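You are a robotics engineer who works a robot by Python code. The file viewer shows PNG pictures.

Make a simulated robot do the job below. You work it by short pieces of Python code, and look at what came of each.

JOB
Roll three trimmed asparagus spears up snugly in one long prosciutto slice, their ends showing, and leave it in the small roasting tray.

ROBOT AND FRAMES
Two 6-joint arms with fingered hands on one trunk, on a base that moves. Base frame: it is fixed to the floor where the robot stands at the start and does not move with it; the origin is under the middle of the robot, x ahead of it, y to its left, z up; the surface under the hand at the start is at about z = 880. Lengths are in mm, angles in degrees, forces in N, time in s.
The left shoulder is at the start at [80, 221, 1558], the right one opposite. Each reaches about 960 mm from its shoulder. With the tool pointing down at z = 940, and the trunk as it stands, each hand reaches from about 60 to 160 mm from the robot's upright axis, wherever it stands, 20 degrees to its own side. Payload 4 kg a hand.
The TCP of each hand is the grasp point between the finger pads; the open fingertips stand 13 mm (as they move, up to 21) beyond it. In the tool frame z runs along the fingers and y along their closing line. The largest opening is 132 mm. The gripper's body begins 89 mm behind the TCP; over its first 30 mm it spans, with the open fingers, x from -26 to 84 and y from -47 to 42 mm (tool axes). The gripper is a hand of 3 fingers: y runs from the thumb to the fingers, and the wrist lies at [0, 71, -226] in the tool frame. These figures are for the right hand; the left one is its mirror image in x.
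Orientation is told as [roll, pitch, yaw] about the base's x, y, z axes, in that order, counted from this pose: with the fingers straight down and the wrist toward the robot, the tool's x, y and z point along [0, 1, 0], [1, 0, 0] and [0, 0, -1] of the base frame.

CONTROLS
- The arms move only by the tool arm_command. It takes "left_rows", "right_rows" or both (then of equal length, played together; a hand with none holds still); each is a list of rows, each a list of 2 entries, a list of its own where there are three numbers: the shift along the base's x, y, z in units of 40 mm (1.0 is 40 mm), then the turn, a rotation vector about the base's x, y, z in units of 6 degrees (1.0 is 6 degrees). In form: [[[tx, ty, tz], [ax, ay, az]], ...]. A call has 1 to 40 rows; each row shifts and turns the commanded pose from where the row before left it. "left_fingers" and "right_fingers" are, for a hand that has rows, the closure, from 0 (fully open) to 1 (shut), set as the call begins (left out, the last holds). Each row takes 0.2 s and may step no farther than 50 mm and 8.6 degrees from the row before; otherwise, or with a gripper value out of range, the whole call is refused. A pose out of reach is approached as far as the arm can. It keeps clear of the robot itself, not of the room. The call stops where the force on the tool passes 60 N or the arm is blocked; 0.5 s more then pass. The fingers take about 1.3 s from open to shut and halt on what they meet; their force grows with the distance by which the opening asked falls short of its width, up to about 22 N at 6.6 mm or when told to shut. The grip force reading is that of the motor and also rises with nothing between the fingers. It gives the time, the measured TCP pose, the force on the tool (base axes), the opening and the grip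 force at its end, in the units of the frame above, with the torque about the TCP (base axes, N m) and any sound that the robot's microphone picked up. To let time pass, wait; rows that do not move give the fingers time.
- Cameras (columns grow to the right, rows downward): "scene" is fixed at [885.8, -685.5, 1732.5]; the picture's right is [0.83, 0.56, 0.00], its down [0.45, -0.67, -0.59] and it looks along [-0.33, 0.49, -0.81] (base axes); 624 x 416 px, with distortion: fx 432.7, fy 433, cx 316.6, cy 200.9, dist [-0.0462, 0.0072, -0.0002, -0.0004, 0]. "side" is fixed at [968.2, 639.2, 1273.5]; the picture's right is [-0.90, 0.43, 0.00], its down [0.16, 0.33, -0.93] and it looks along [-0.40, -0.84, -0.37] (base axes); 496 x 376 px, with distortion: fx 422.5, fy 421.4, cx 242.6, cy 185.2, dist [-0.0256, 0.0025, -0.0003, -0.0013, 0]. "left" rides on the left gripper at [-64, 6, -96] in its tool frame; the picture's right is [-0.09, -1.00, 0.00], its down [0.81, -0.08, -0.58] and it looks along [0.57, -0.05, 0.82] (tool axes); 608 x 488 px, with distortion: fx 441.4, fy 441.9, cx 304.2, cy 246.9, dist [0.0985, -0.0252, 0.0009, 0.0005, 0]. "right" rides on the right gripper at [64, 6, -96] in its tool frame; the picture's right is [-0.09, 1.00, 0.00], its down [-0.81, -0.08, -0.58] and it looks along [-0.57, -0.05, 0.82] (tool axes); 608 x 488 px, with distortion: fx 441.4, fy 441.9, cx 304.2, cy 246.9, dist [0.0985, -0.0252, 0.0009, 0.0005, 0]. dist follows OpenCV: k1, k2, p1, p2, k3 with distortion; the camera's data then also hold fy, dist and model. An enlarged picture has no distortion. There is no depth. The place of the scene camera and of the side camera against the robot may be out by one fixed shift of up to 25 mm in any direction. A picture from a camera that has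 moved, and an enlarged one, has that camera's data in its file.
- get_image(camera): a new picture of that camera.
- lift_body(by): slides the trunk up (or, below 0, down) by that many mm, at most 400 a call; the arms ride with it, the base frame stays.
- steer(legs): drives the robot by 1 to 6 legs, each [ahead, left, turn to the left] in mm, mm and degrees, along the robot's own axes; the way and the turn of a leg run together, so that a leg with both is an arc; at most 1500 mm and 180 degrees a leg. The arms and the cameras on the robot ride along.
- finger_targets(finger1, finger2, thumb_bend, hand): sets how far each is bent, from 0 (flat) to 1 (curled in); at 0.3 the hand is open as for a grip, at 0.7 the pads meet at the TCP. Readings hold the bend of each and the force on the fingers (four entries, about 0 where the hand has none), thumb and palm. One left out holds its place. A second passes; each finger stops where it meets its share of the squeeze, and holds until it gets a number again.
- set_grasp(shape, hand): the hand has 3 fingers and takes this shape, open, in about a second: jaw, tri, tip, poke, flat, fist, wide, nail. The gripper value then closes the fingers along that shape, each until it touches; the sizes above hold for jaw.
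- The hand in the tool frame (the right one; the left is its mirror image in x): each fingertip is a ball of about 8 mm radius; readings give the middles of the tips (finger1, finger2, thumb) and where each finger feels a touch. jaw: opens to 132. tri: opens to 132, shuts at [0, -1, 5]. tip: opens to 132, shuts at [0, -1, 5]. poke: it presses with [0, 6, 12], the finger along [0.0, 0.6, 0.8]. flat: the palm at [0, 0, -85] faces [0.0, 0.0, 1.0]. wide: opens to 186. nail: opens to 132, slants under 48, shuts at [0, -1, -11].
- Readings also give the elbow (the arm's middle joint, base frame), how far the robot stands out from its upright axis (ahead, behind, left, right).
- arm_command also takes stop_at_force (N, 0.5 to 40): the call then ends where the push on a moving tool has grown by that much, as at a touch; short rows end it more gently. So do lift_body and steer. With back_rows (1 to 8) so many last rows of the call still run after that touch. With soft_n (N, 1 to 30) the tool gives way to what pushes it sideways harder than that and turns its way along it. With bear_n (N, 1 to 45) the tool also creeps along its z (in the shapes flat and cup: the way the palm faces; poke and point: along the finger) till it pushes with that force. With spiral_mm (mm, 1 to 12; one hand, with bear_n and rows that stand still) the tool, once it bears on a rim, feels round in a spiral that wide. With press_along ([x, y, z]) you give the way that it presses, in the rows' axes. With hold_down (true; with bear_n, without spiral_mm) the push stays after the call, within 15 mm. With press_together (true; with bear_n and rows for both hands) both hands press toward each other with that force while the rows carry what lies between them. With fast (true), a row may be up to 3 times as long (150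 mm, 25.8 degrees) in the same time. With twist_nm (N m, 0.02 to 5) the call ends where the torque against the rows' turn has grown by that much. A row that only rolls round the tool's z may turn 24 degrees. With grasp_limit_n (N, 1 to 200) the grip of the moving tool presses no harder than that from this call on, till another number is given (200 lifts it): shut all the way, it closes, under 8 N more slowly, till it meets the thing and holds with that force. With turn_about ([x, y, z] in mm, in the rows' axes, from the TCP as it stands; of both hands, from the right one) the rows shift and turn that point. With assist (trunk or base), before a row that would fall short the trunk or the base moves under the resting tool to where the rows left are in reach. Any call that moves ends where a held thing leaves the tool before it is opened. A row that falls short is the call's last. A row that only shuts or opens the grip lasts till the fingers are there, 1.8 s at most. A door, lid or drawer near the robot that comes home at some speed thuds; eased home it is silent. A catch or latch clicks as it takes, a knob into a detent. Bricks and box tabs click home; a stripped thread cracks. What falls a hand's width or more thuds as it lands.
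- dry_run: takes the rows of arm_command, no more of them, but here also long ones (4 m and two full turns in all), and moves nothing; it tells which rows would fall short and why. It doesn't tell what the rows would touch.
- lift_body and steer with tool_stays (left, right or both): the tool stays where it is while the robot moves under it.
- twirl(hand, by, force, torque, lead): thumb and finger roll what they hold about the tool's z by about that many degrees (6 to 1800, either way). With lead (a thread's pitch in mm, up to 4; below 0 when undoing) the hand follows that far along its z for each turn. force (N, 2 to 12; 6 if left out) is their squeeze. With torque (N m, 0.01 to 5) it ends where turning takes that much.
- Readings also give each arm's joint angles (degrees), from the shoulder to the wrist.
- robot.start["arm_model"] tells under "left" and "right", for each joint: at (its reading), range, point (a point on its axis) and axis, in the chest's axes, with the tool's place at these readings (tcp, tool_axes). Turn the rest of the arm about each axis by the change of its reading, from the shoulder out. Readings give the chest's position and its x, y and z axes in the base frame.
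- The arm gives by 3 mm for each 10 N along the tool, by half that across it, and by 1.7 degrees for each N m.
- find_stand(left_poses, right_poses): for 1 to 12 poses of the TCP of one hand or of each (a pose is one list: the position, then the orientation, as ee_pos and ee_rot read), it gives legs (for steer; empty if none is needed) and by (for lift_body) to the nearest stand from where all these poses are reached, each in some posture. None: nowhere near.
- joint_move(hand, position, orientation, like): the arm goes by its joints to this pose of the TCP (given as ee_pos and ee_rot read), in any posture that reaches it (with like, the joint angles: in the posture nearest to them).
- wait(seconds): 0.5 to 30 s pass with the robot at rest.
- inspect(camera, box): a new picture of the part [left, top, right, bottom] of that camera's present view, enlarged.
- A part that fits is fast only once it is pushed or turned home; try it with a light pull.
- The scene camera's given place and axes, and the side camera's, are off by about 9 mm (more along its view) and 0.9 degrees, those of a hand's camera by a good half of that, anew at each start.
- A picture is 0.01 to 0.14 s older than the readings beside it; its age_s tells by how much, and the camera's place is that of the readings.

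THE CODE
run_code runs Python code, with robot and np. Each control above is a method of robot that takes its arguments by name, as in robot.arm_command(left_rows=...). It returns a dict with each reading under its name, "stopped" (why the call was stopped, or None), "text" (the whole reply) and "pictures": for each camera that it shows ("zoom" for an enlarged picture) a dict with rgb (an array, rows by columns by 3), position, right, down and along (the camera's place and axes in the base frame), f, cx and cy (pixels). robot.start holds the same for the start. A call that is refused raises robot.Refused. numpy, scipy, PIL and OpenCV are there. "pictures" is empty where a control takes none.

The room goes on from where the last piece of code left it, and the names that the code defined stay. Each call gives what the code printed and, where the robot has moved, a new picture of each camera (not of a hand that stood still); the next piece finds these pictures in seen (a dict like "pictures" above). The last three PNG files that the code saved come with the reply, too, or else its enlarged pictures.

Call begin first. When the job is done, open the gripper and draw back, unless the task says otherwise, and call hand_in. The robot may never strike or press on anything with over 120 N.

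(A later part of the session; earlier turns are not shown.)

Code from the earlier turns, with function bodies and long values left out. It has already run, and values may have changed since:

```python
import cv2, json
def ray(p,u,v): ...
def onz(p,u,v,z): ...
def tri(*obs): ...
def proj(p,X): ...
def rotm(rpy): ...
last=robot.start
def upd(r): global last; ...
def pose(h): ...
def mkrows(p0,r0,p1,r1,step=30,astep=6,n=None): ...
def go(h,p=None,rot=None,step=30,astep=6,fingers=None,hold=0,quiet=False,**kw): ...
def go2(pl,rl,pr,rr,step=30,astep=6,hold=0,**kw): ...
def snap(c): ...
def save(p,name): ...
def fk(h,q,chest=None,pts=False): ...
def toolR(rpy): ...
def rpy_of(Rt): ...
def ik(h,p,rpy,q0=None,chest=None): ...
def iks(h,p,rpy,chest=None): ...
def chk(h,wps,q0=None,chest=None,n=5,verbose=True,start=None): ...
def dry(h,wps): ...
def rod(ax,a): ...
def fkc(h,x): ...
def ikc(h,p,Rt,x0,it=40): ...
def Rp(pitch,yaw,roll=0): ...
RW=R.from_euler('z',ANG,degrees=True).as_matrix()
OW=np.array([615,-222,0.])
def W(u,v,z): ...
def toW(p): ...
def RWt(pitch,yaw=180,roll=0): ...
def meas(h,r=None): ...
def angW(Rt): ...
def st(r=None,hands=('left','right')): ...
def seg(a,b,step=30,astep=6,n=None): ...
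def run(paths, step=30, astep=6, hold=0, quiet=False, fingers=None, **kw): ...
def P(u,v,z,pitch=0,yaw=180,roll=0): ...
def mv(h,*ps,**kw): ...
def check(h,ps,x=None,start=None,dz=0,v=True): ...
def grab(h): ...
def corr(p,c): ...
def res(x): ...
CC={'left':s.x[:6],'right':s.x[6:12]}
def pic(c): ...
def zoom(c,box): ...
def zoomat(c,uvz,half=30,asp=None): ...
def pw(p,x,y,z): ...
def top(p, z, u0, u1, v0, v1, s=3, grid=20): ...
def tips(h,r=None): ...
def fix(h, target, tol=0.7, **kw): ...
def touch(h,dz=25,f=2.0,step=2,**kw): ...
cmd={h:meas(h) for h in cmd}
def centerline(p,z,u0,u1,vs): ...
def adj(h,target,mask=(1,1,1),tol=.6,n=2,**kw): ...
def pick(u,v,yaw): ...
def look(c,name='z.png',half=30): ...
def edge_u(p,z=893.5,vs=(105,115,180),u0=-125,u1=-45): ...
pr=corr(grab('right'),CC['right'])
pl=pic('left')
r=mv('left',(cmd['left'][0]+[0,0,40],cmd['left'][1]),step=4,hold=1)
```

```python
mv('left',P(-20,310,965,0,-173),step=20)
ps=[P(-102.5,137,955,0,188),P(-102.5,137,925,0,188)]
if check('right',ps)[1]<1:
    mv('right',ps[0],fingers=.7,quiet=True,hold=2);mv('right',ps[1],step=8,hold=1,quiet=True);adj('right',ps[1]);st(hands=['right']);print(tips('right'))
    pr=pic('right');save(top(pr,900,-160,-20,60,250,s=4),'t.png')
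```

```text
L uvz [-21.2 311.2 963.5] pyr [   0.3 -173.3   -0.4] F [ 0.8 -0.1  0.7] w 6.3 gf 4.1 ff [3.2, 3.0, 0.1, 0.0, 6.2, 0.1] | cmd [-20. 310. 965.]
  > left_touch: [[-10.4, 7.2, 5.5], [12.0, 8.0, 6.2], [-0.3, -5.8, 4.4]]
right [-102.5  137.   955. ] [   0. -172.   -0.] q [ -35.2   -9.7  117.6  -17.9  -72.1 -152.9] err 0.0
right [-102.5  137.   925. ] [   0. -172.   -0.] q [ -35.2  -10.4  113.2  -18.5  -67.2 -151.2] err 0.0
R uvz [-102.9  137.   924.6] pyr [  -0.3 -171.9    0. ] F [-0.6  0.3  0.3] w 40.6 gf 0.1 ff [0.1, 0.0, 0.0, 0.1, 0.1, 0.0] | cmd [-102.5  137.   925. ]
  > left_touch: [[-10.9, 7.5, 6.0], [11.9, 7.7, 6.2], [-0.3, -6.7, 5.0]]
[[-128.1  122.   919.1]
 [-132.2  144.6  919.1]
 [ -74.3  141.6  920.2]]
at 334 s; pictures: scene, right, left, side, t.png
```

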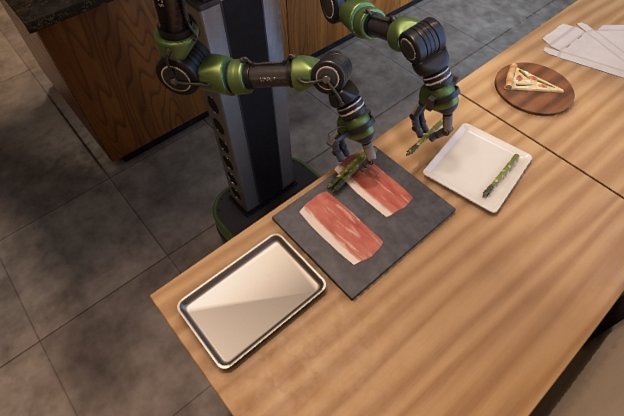

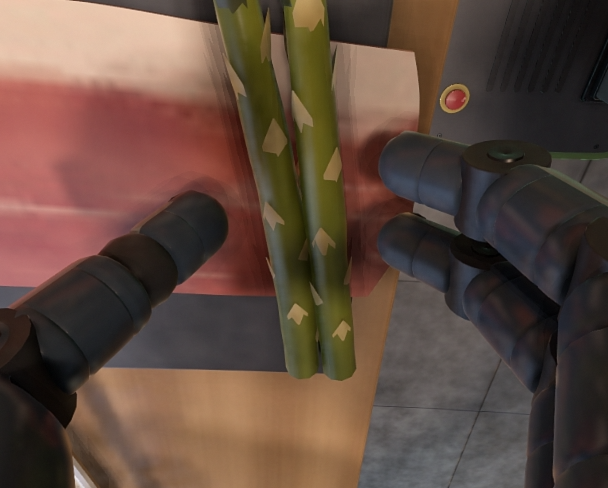

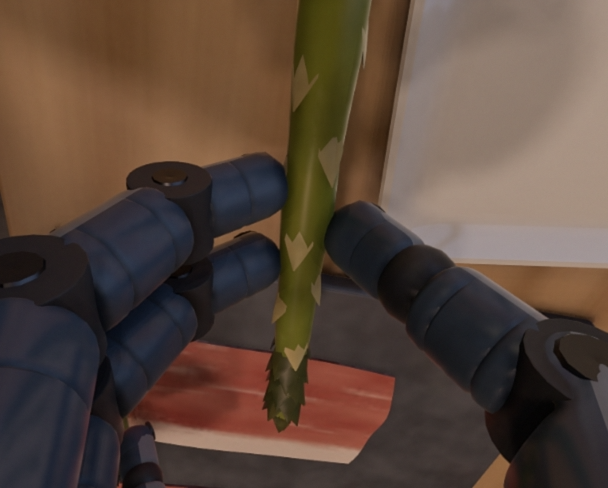

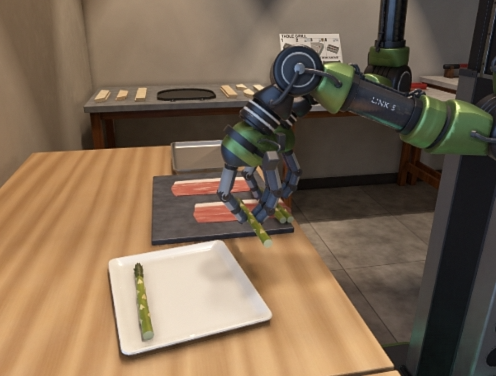

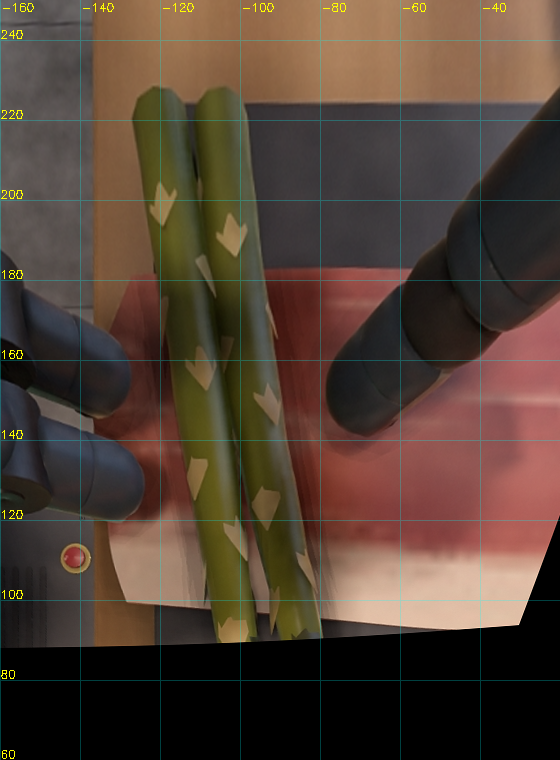

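```python
mv('right',P(-101.5,137,909,0,188),step=3,stop_at_force=3,hold=1);adj('right',P(-101.5,137,908.5),(0,0,1))
mv('right',cmd['right'],fingers=.86,grasp_limit_n=2,hold=8)
mv('right',P(-101.5,137,911,0,188),step=1.5,hold=1)
mv('right',P(-92,139,911,0,186),step=2,hold=1)
pr=pic('right');save(top(pr,900,-160,-20,60,250,s=4),'t.png')
```

```text
R uvz [-103.   137.1  909.8] pyr [  -0.3 -171.9    0.1] F [-0.6 -0.6 -1.3] w 40.6 gf 0.1 ff [0.0, 0.0, 0.0, 0.0, 0.1, 0.0] | cmd [-101.5  137.   909. ]
  > left_touch: [[-10.3, 8.1, 6.2], [11.6, 7.8, 6.0], [0.2, -6.1, 5.3]]
R uvz [-103.8  136.2  908. ] pyr [  -0.2 -171.9    0. ] F [-1.   0.3  2.1] w 30.8 gf 1.9 ff [0.2, 0.0, 0.1, 0.0, 0.1, 0.0] | cmd [-103.8  136.2  908. ]
STOPPED stopped in row 6 (right hand): the held thing left the tool; the commanded pose is now the measured one
  > left_touch: [[-10.4, 6.5, 5.9], [11.5, 8.1, 5.6], [-0.2, -6.3, 5.5]]
  > stopped in row 6 (right hand): the held thing left the tool; the commanded pose is now the measured one
R uvz [-99.3 137.4 911.4] pyr [  -0.2 -171.9    0. ] F [-0.3  0.3  1.9] w 22.8 gf 2.1 ff [1.0, 2.1, 0.1, 0.0, 2.9, 0.0] | cmd [-101.5  137.   911. ]
  > left_touch: [[-11.0, 6.7, 5.5], [12.6, 7.3, 5.6], [0.4, -6.4, 5.3]]
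  > right_touch: [[12.3, 14.4, 7.9], [-10.6, 14.5, 8.0], [0.3, -13.6, 7.4]]
R uvz [-90.5 139.6 912.5] pyr [  -0.2 -173.9    0.1] F [1.2 0.4 4.5] w 22.0 gf 2.2 ff [1.0, 1.3, 0.1, 0.0, 4.9, 0.1] | cmd [-92. 139. 911.]
  > left_touch: [[-11.1, 6.9, 5.4], [12.2, 8.3, 5.5], [0.3, -6.0, 4.7]]
  > right_touch: [[11.8, 14.0, 9.0], [-11.2, 12.5, 8.7], [0.1, -13.7, 7.9]]
at 341 s; pictures: scene, right, side, t.png
```

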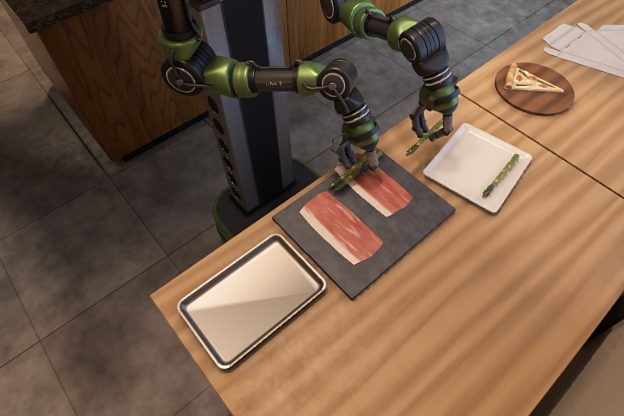

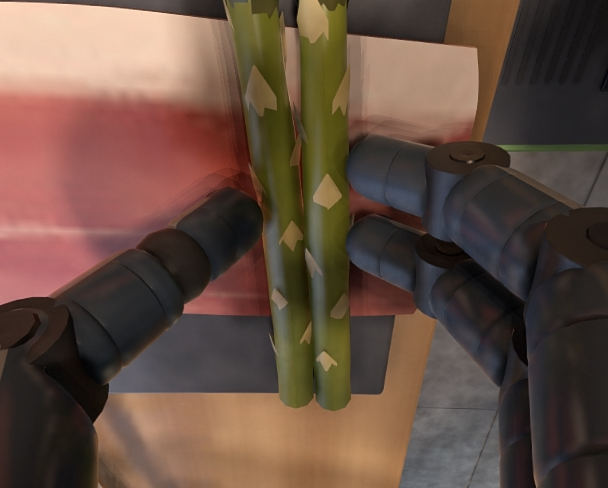

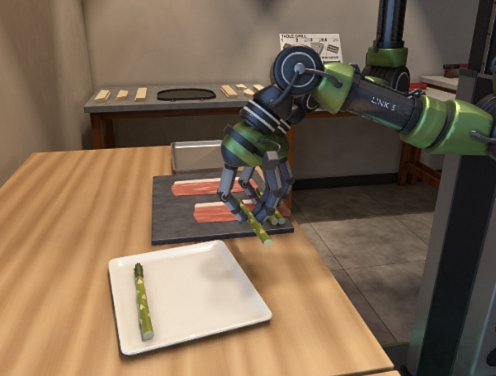

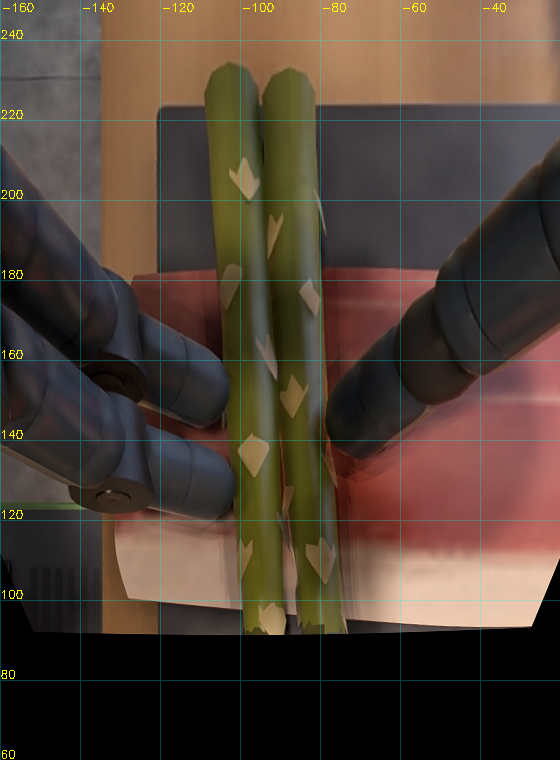

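```python
_st=st
def st(r=None,hands=('left','right')):
    r=r or last
    for h in hands:
        p,Rt=meas(h,r)
        print(h[0].upper(),'uvz',toW(p),'pyr',angW(Rt),'F',np.array(r[h+'_ft_force'])@RW,'w',r[h+'_width'],'gf',r[h+'_finger_force'],'ff',r[h+'_finger forces'],'| cmd',toW(cmd[h][0]))
    if r.get('stopped'): print('STOPPED',r['stopped'][:110])
    for l in r['text'].split('\n'):
        if any(k in l for k in ('reach','sound','heard','short','slip')) or any(l.startswith(h+'_touch') for h in hands): print('  >',l)
mv('right',P(-91,139,910,0,186),fingers=.825,hold=4)
mv('right',P(-63,146,910.5,0,180.5),step=2.5,hold=1)
mv('right',cmd['right'],fingers=.73,hold=4,quiet=True)
mv('right',P(-63,146,945,0,180),step=6,quiet=True);mv('right',P(-70,90,985,0,180,-15),fingers=0,hold=2,quiet=True)
pr=corr(grab('right'),CC['right']);save(top(pr,900,-170,80,30,250,s=4),'t.png')
```

```text
R uvz [-89.6 138.7 910. ] pyr [   0.  -173.7    0.1] F [ 0.3 -0.2  1.3] w 24.4 gf 0.1 ff [0.8, 1.2, 0.1, 0.0, 2.9, 0.1] | cmd [-91. 139. 910.]
  > right_touch: [[12.7, 14.4, 8.9], [-11.2, 13.9, 7.1], [0.3, -14.0, 7.0]]
R uvz [-61.6 147.9 910.6] pyr [  -0.1 -179.5    0.3] F [ 1.  -0.   2.8] w 20.5 gf 0.1 ff [1.4, 2.0, 0.0, 0.1, 4.7, 0.0] | cmd [-63.  146.  910.5]
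  > right_touch: [[12.9, 14.0, 7.2], [-11.1, 13.0, 6.9], [-0.6, -14.3, 7.9]]
at 351 s; pictures: scene, right, side, t.png
```

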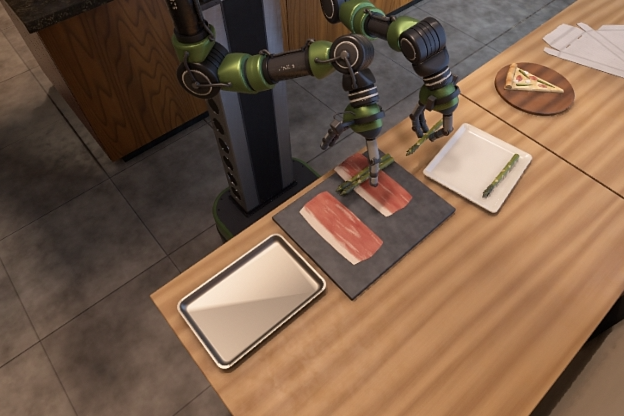

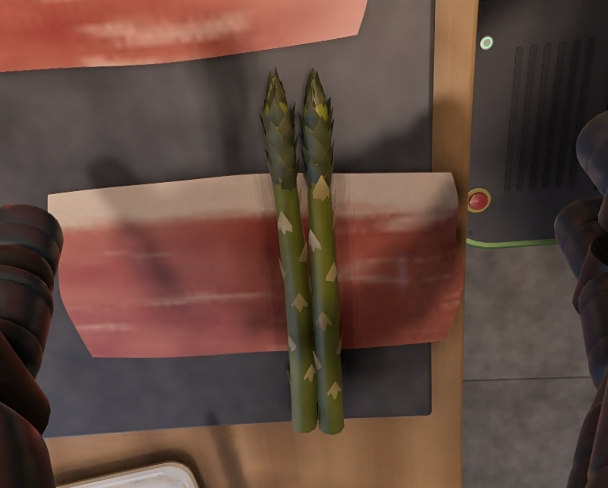

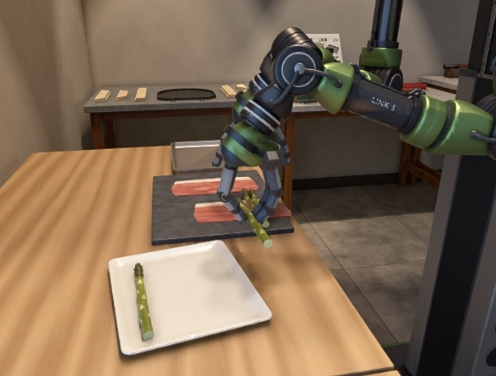

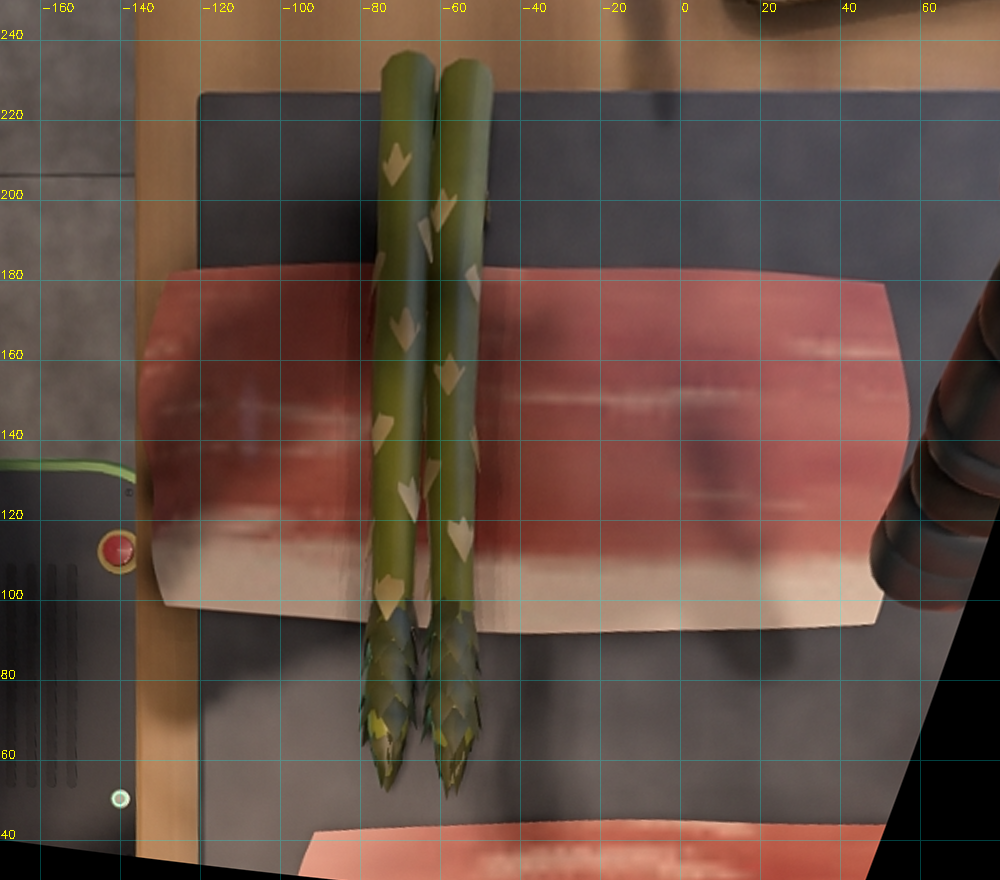

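```python
mv('right',P(-70,-10,990,0,178),quiet=True)
mv('left',P(-65,143,955,0,179.5),step=20,quiet=True);mv('left',P(-65,143,930,0,179.5),step=6,hold=1,quiet=True);adj('left',P(-65,143,930));st(hands=['left'])
pr=pic('right');pl=pic('left')
save(np.hstack([top(pr,900,-110,-20,40,250,s=4),top(pr,923,-110,-20,40,250,s=4),top(pl,900,-110,-20,40,250,s=4),top(pl,923,-110,-20,40,250,s=4)]),'t.png')
z=zoomat('side',(-65,190,910),30);save(z,'z.png')
```

```text
L uvz [-66.3 144.3 931.4] pyr [  0.2 179.1  -0.2] F [-0.1  0.4 -1.1] w 6.3 gf 4.1 ff [3.1, 2.9, 0.2, 0.1, 5.9, 0.1] | cmd [-65. 143. 930.]
  > left_touch: [[-11.3, 7.2, 5.6], [12.3, 8.4, 6.4], [0.1, -6.0, 5.1]]
at 357 s; pictures: scene, right, left, side, t.png, z.png
```

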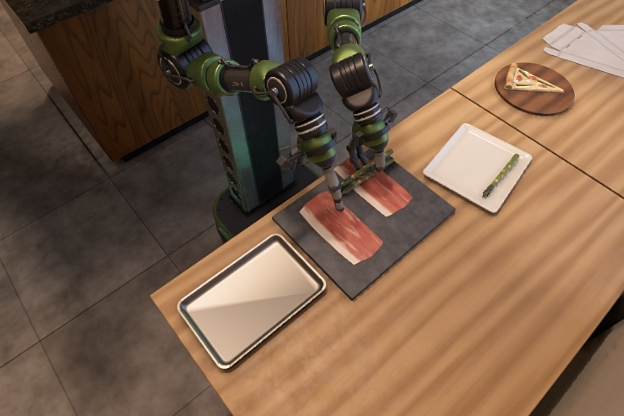

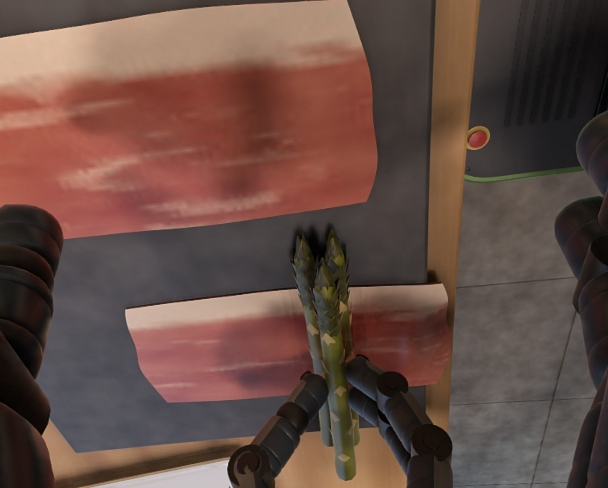

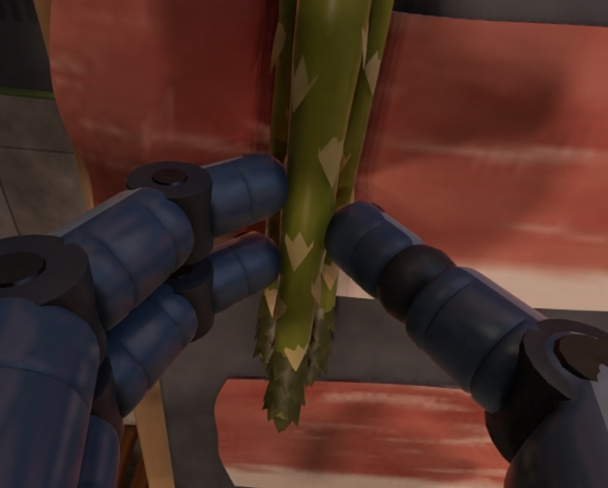

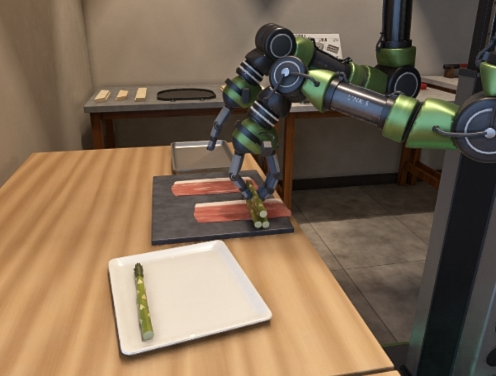

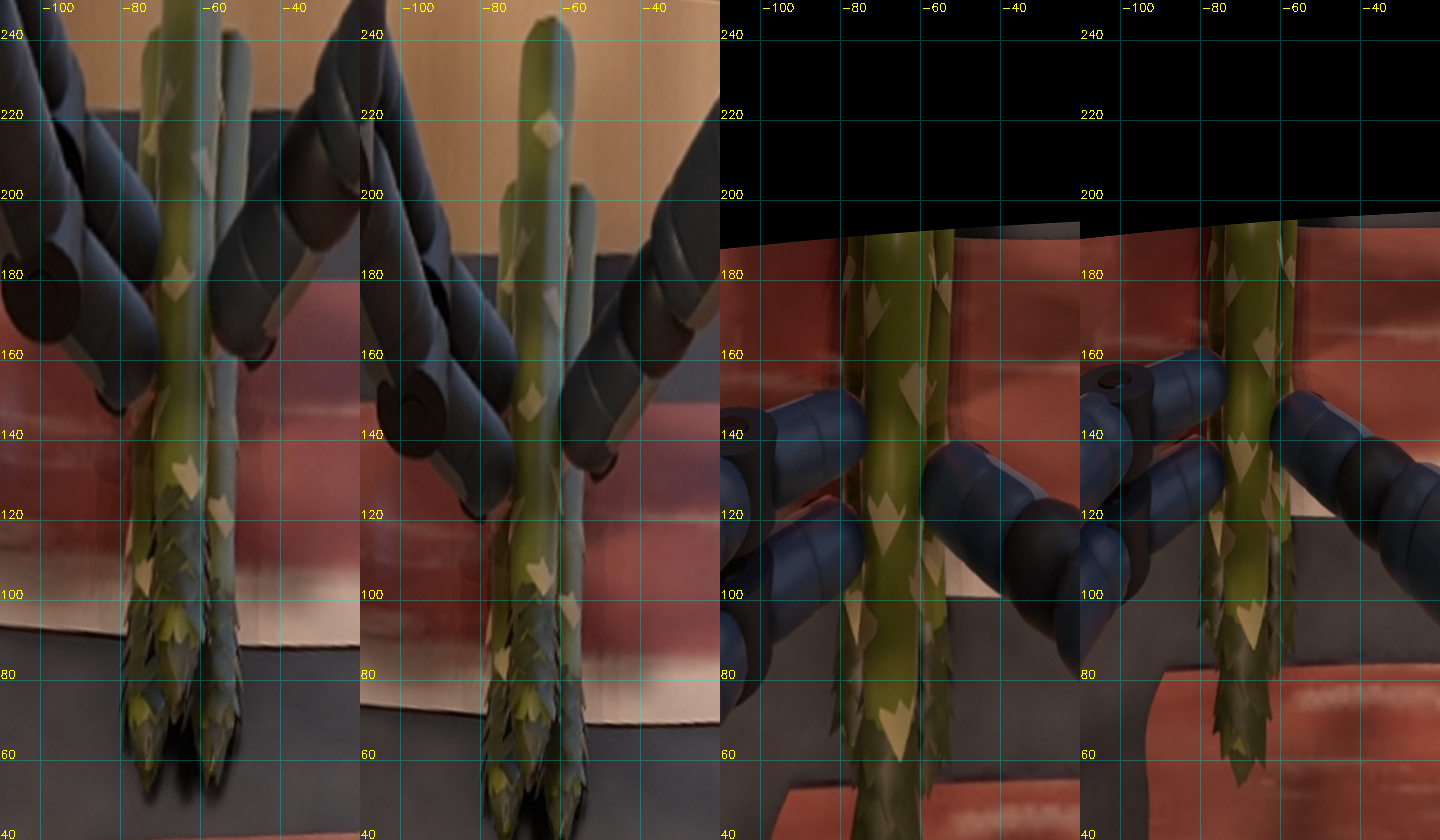

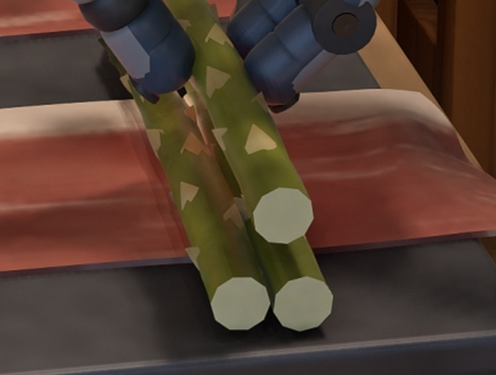

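```python
mv('left',P(-63.3,143,921,0,179.8),step=2,hold=2,stop_at_force=2)
r=mv('left',cmd['left'],hold=5,fingers=.85)
mv('left',P(-63.3,143,950,0,180),step=5,hold=1)
c=zoomat('side',(-80,200,905),35)['rgb']
save(c,'z.png')
```

```text
L uvz [-64.4 142.7 921.7] pyr [  0.4 179.6  -0.1] F [1.  0.5 1.3] w 6.2 gf 4.2 ff [3.1, 2.9, 0.0, 0.0, 5.9, 0.0] | cmd [-63.3 143.  921. ]
  > left_touch: [[-10.6, 6.6, 5.8], [11.3, 7.7, 4.8], [0.0, -5.8, 4.8]]
L uvz [-64.4 142.7 921.8] pyr [  0.4 179.6  -0.1] F [-0.1  0.1  0.6] w 21.0 gf 0.1 ff [0.1, 0.0, 0.1, 0.0, 0.1, 0.0] | cmd [-63.3 143.  921. ]
L uvz [-65.4 143.1 951. ] pyr [  0.4 179.6  -0.1] F [-0.7  0.   0.2] w 21.0 gf 0.0 ff [0.0, 0.0, 0.1, 0.0, 0.0, 0.0] | cmd [-63.3 143.  950. ]
at 362 s; pictures: scene, left, side, z.png
```

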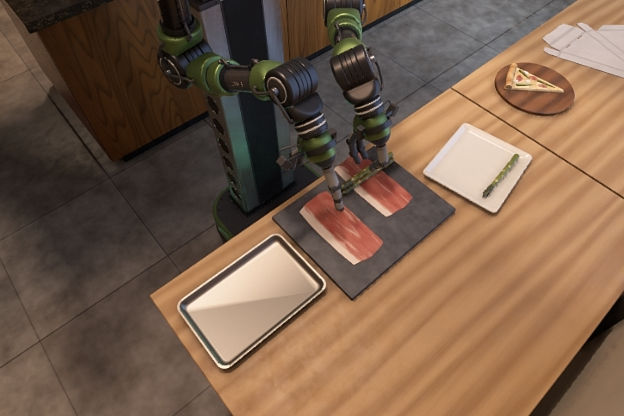

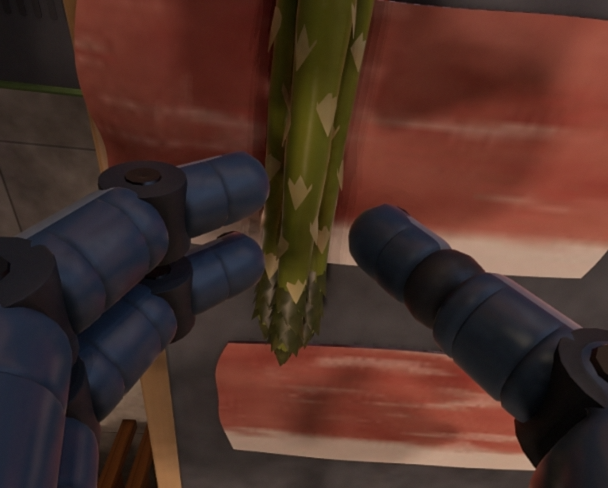

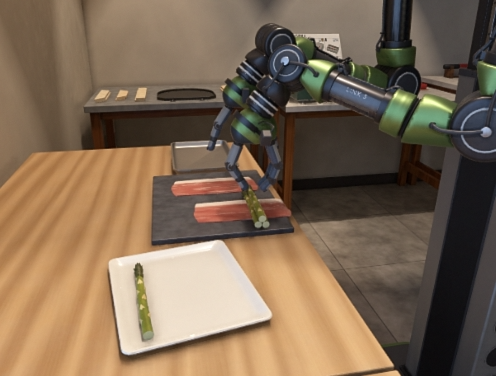

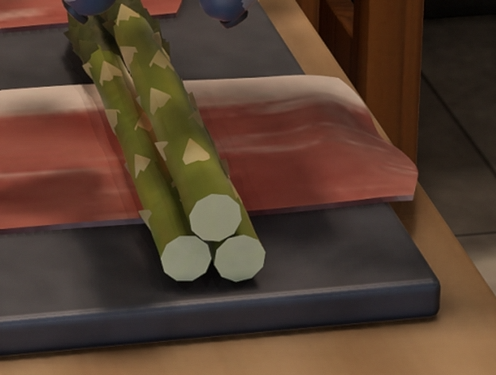

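```python
ps=[P(-63,220,975,0,180),P(30,290,985,0,-173)]
ps=[P(-63,220,975,0,180),P(-10,300,1010,0,-173)]
if check('left',ps,v=False)[1]<1: mv('left',*ps,fingers=0,quiet=True)
FT=np.array([0,74.3,4.8])
def PF(u,v,z,pitch,yaw=180,roll=0,off=None):
    Rt=RWt(pitch,yaw,roll);return (W(u,v,z)-Rt@(FT if off is None else np.array(off)),Rt)
ps=[PF(-170,100,960,-30),PF(-165,150,925,-60),PF(-158,150,897,-60)]
e=check('right',ps+[PF(-140,150,890,-60),PF(-90,150,925,-50),PF(-40,150,915,-30)])[1]
if e<1:
    mv('right',*ps[:2],quiet=True,step=20);mv('right',ps[2],step=6,hold=1);adj('right',ps[2]);st(hands=['right']);print(tips('right'))
    look((-135,150,900),half=30)
```

```text
right [-108.1  100.  1001.3] [-30. 180.  -0.] q [ -46.6  -26.8  127.1  -56.4  -55.  -119.3] err 0.0
right [-132.   150.   991.7] [-60. 180.  -0.] q [ -72.8  -24.7  106.  -102.8  -74.8  -78.1] err 0.0
right [-125.   150.   963.7] [-60. 180.  -0.] q [ -71.1  -23.1  100.1 -104.4  -74.1  -73.3] err 0.0
right [-107.   150.   956.7] [-60. 180.  -0.] q [ -66.6  -21.8   98.  -106.1  -70.2  -71.3] err 0.0
right [-45.9 150.  985. ] [-50. 180.  -0.] q [-51.4 -18.6 107.2 -90.9 -51.4 -88.3] err 0.0
right [ 21.9 150.  956.3] [-30. 180.  -0.] q [ -36.4   -6.6  103.5  -52.2  -44.8 -123.4] err 0.0
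R uvz [-123.2  152.6  963.4] pyr [-59.9 179.4  -0.5] F [ 0.1  0.  -0.2] w 131.9 gf 0.0 ff [0.0, 0.1, 0.0, 0.0, 0.0, 0.1] | cmd [-125.   150.   963.7]
R uvz [-124.1  149.1  964.4] pyr [-59.9 179.6  -0.3] F [ 1.2 -0.5  0.1] w 131.9 gf 0.0 ff [0.0, 0.0, 0.1, 0.1, 0.0, 0.0] | cmd [-125.   150.   963.7]
[[-156.5  137.6  898.2]
 [-156.7  161.5  897.8]
 [ -81.4  149.  1026.1]]
at 369 s; pictures: scene, right, left, side, z.png
```

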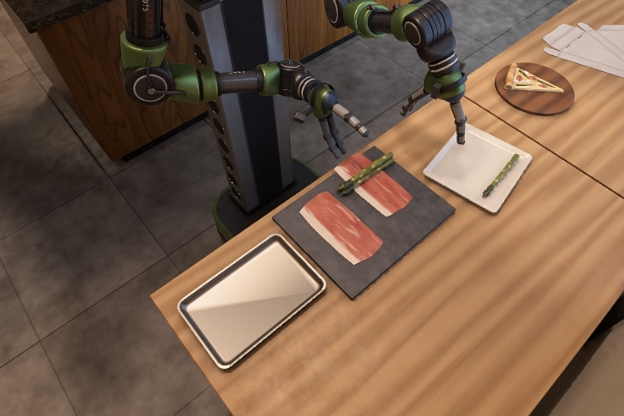

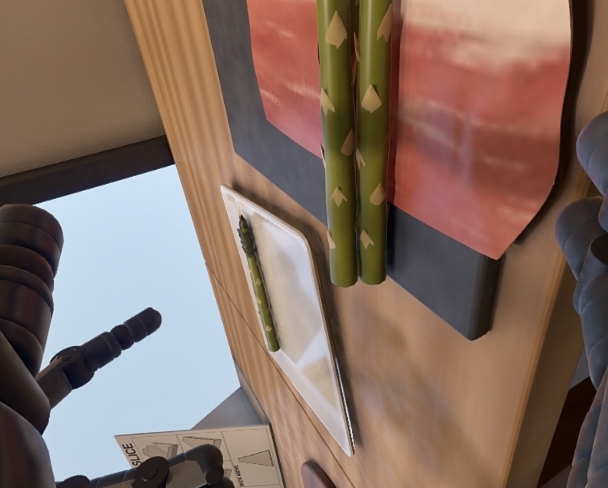

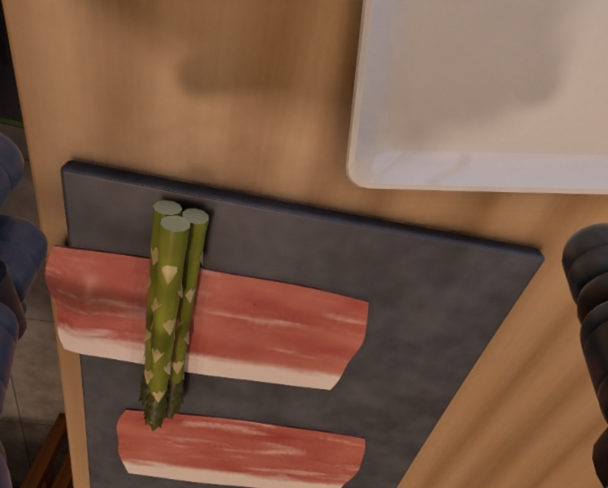

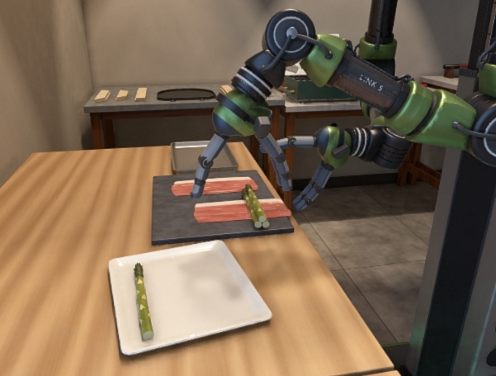

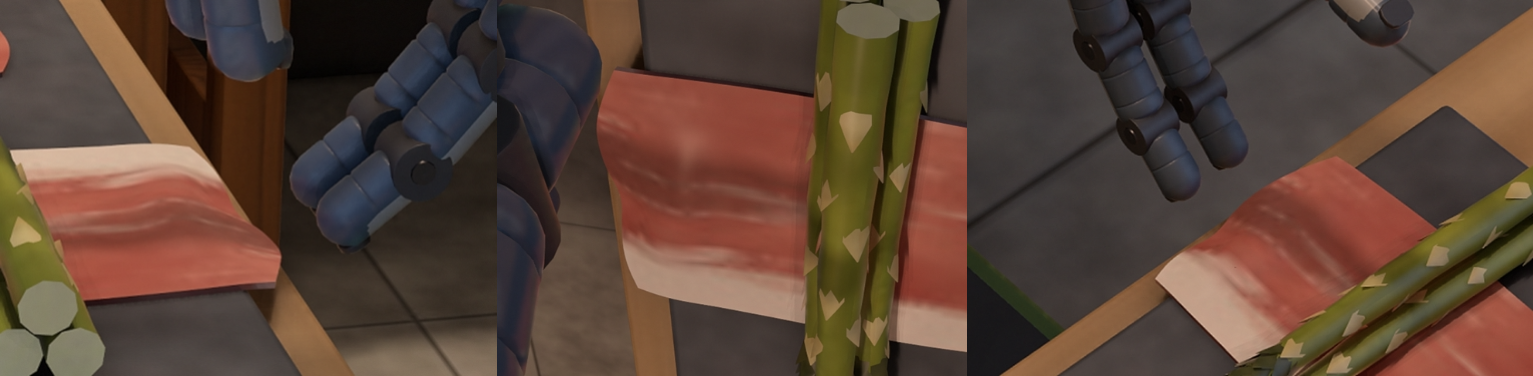

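```python
pr=pic('right');pl=pic('left');sd=pic('side')
def onu(p,x,y,u):
    o,d=ray(p,x,y);o=toW(o);d=d@RW;return o+d*(u-o[0])/d[0]
def onv(p,x,y,v):
    o,d=ray(p,x,y);o=toW(o);d=d@RW;return o+d*(v-o[1])/d[1]
print(toW(pr['position']))
for xy in [(571,5),(567,80),(562,140),(557,180),(543,205),(520,232),(497,260)]:
    print(xy,onu(pr,*xy,-137),onu(pr,*xy,-134))
x,e=tri((pr,497,260),(pl,52,246));print(toW(x),e)
zr=zoomat('right',(-137,150,888),110);save(zr,'z.png')
```

```text
[-211.3   87.6 1003.7]
(571, 5) [-137.   109.8  893.9] [-134.   110.7  889.5]
(567, 80) [-137.   127.5  888.5] [-134.   129.1  883.8]
(562, 140) [-137.  145.  884.] [-134.   147.3  879.2]
(557, 180) [-137.   158.4  881.5] [-134.   161.3  876.6]
(543, 205) [-137.   165.8  885.2] [-134.   168.9  880.4]
(520, 232) [-137.   172.5  893.4] [-134.   175.9  888.9]
(497, 260) [-137.   179.7  901.7] [-134.   183.4  897.6]
[-131.4  187.1  893.7] [0.3, 0.3]
at 369 s; pictures: z.png
```

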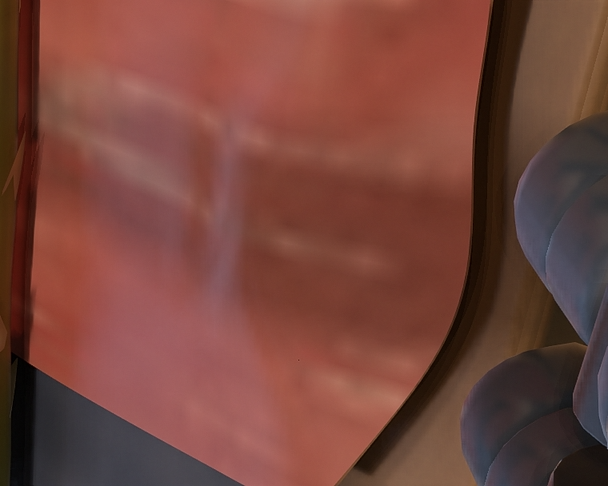

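```python
ps=[P(-135,340,985,0,-165),P(-150,330,935,0,-165,-30)]
e=check('left',ps)[1]
if e<1:
    mv('left',*ps,step=15);print(tips('left'))
    pl=pic('left');print(toW(pl['position']))
    zl=zoomat('left',(-125,150,890),70);save(zl,'z.png')
```

```text
left [-135.  340.  985.] [   0. -165.   -0.] q [ -16.7  -21.   131.8  -20.3  -76.3 -149.6] err 0.0
left [-150.  330.  935.] [   0. -165.  -30.] q [  10.3  -26.2  123.3   23.   -62.  -169.2] err 0.0
L uvz [-150.6  330.9  936.7] pyr [  -0.2 -165.2  -30.5] F [ 0.1  0.1 -0.4] w 131.3 gf 0.1 ff [0.0, 0.0, 0.1, 0.0, 0.0, 0.0] | cmd [-150.  330.  935.]
[[-224.9  322.1  935.4]
 [-219.2  301.9  948.1]
 [ -77.7  345.4  924.2]]
[-175.3  424.2  983.8]
at 372 s; pictures: scene, left, side, z.png
```

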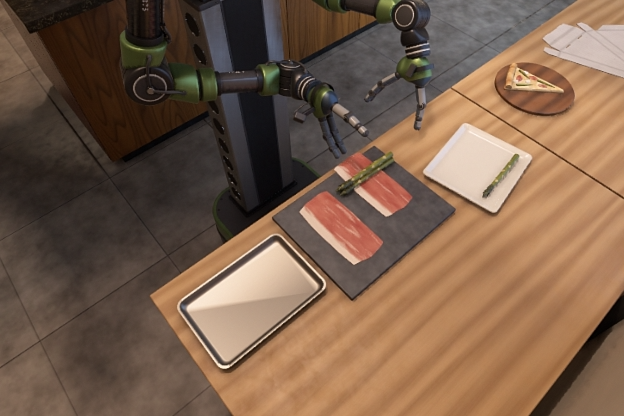

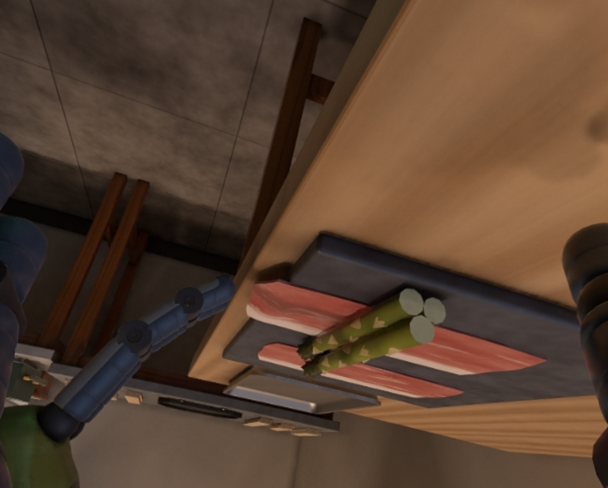

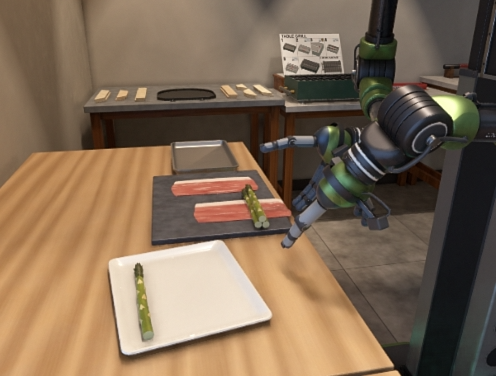

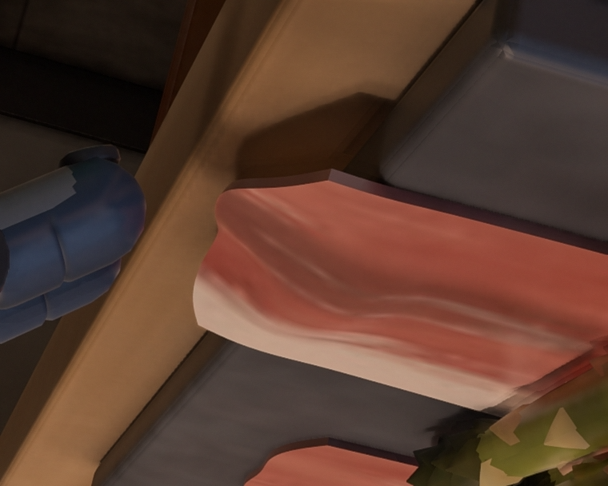

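```python
def prof(p,v,u0,u1,z0,z1,s=6,grid=10):
    us=np.arange(u0,u1,1/s);zs=np.arange(z1,z0,-1/s);U,Zz=np.meshgrid(us,zs)
    X=OW+np.stack([U.ravel(),np.full(U.size,v),Zz.ravel()],1)@RW.T-p['position']
    d=X@p['along'];x=X@p['right']/d;y=X@p['down']/d
    k=p.get('dist');k=np.zeros(5) if k is None else k;r2=x*x+y*y;g=1+k[0]*r2+k[1]*r2*r2
    mx=(p['f']*(x*g+2*k[2]*x*y+k[3]*(r2+2*x*x))+p['cx']).reshape(U.shape).astype(np.float32);my=(p.get('fy',p['f'])*(y*g+k[2]*(r2+2*y*y)+2*k[3]*x*y)+p['cy']).reshape(U.shape).astype(np.float32)
    mx[((r2>2)|(d<1)).reshape(U.shape)]=-1
    im=cv2.remap(np.ascontiguousarray(p['rgb']).astype(np.uint8),mx,my,cv2.INTER_CUBIC)
    im=(255*(im/255.)**.75).astype(np.uint8);ov=im.copy()
    for u in range(int(np.ceil(u0/grid))*grid,int(u1),grid): cv2.line(ov,(int((u-u0)*s),0),(int((u-u0)*s),im.shape[0]),(0,255,255),1)
    for z in range(int(np.ceil(z0/grid))*grid,int(z1),grid): cv2.line(ov,(0,int((z1-z)*s)),(im.shape[1],int((z1-z)*s)),(0,255,255),1)
    im=cv2.addWeighted(im,.85,ov,.15,0)
    for u in range(int(np.ceil(u0/grid))*grid,int(u1),grid): cv2.putText(im,str(u),(int((u-u0)*s)+1,11),0,.36,(255,255,0),1)
    for z in range(int(np.ceil(z0/grid))*grid,int(z1),grid): cv2.putText(im,str(z),(0,int((z1-z)*s)-2),0,.36,(255,255,0),1)
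    return im
Rc=np.array([(573,-60),(571,5),(567,80),(562,140),(557,180),(543,205),(520,232),(497,260)],float)
Rd=np.concatenate([np.linspace(a,b,15) for a,b in zip(Rc[:-1],Rc[1:])])
for xy in [(331,180),(290,183),(240,188),(220,196),(215,215),(218,232),(205,255),(194,285)]:
    c=[tri((zl,*xy),(pr,*q)) for q in Rd];i=int(np.argmin([k[1][0] for k in c]));print(xy,toW(c[i][0]),c[i][1])
```

```text
(331, 180) [-115.8  112.5  863.9] [0.0, 0.0]
(290, 183) [-125.3  127.5  872.2] [0.0, 0.0]
(240, 188) [-135.9  145.9  882.1] [0.0, 0.0]
(220, 196) [-139.3  151.4  886.2] [0.0, 0.0]
(215, 215) [-138.2  142.7  886.3] [0.0, 0.0]
(218, 232) [-135.9  132.8  885.5] [0.0, 0.0]
(205, 255) [-136.2  126.5  887.7] [0.0, 0.0]
(194, 285) [-135.5  116.2  889.9] [0.0, 0.0]
at 372 s; pictures: none, as the robot has not moved
```

```python
def lp(c=(-110,165,905),half=95,v=165,rng=(-165,-35,875,945),s=6):
    z=zoomat('left',c,half);return prof(z,v,*rng,s=s)
mv('right',PF(-156,192,897,-60),step=8,quiet=True);mv('right',PF(-152,192,891,-60),step=3,hold=1,quiet=True);adj('right',PF(-152,192,890.3,-60));print(tips('right')[:2].ravel())
a=lp(v=180)
r=mv('right',PF(-142,192,890,-60),step=1.5,hold=1,stop_at_force=3);print(tips('right')[:2].ravel())
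b=lp(v=180);save(np.vstack([a,b]),'z.png')
```

```text
[-153.6  181.8  891.9 -153.7  205.7  891.4]
R uvz [-110.2  191.9  957.4] pyr [-59.8 179.6  -0.3] F [0.1 0.1 0.1] w 131.9 gf 0.0 ff [0.0, 0.1, 0.0, 0.1, 0.0, 0.0] | cmd [-109.   192.   956.7]
[-142.7  180.4  891.3 -142.9  204.3  890.8]
at 378 s; pictures: scene, right, side, z.png
```

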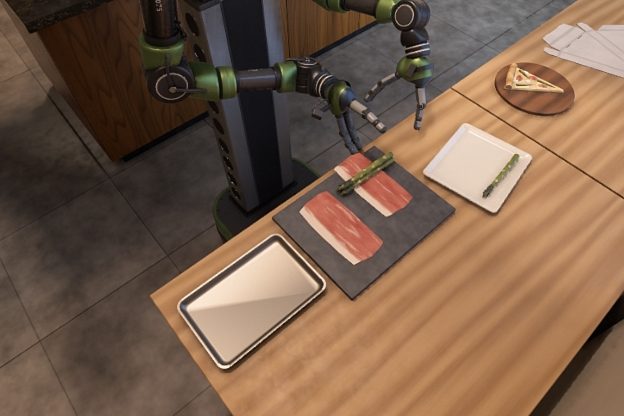

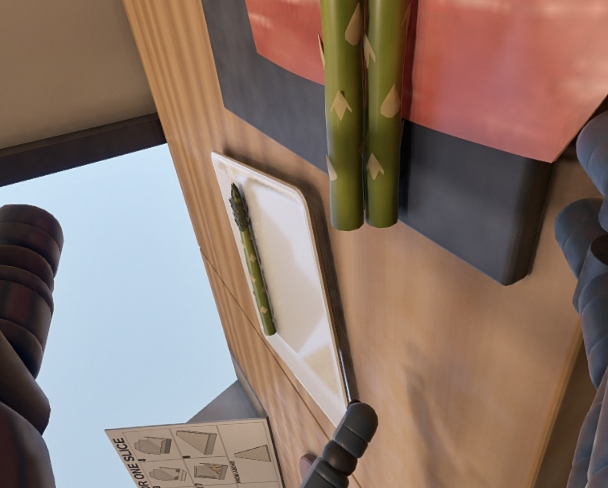

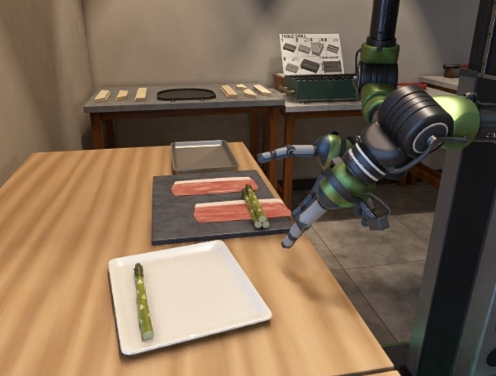

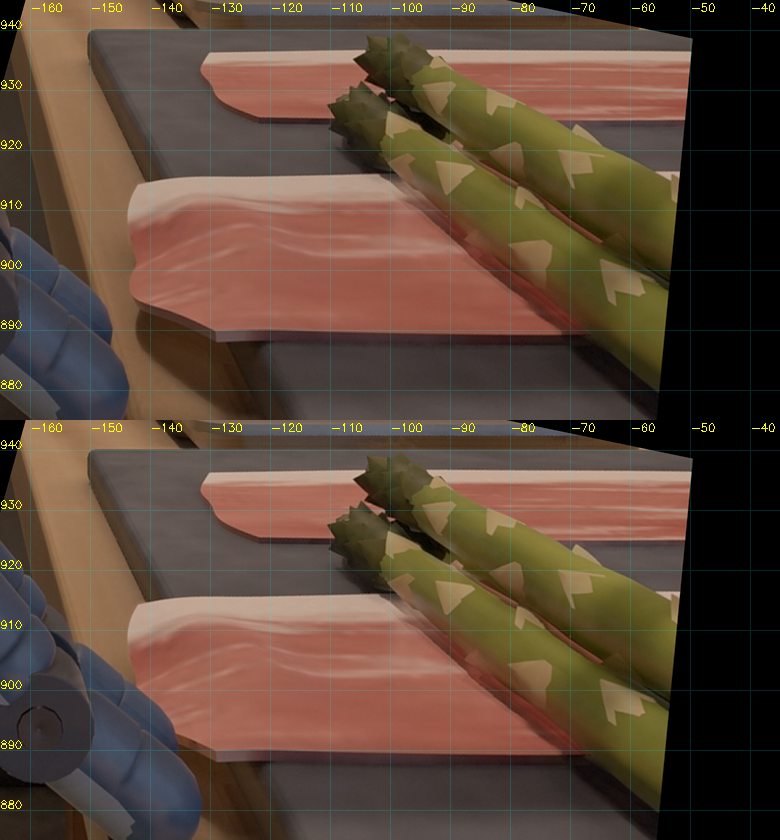

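```python
r=mv('right',PF(-141.5,192,888.3,-60),PF(-137.5,192,888.6,-60),step=1,hold=1,stop_at_force=5);print(tips('right')[:2].ravel())
a=lp(v=180)
r=mv('right',PF(-135.5,192,893,-60),PF(-133,192,901,-60),step=1.5,hold=1);print(tips('right')[:2].ravel())
b=lp(v=180);save(np.vstack([a,b]),'z.png')
```

```text
R uvz [-106.1  191.5  956.5] pyr [-59.8 179.8  -0.2] F [-0.5 -0.1 -1.1] w 131.9 gf 0.0 ff [0.0, 0.1, 0.0, 0.0, 0.1, 0.0] | cmd [-104.5  192.   955.3]
[-138.6  179.9  890.4 -138.8  203.8  889.9]
R uvz [-100.5  192.4  969. ] pyr [-59.8 179.6  -0.3] F [ 0.3 -0.2  0.4] w 131.9 gf 0.0 ff [0.1, 0.0, 0.0, 0.0, 0.1, 0.0] | cmd [-100.   192.   967.7]
[-133.1  181.   902.9 -133.2  204.9  902.4]
at 384 s; pictures: scene, right, side, z.png
```

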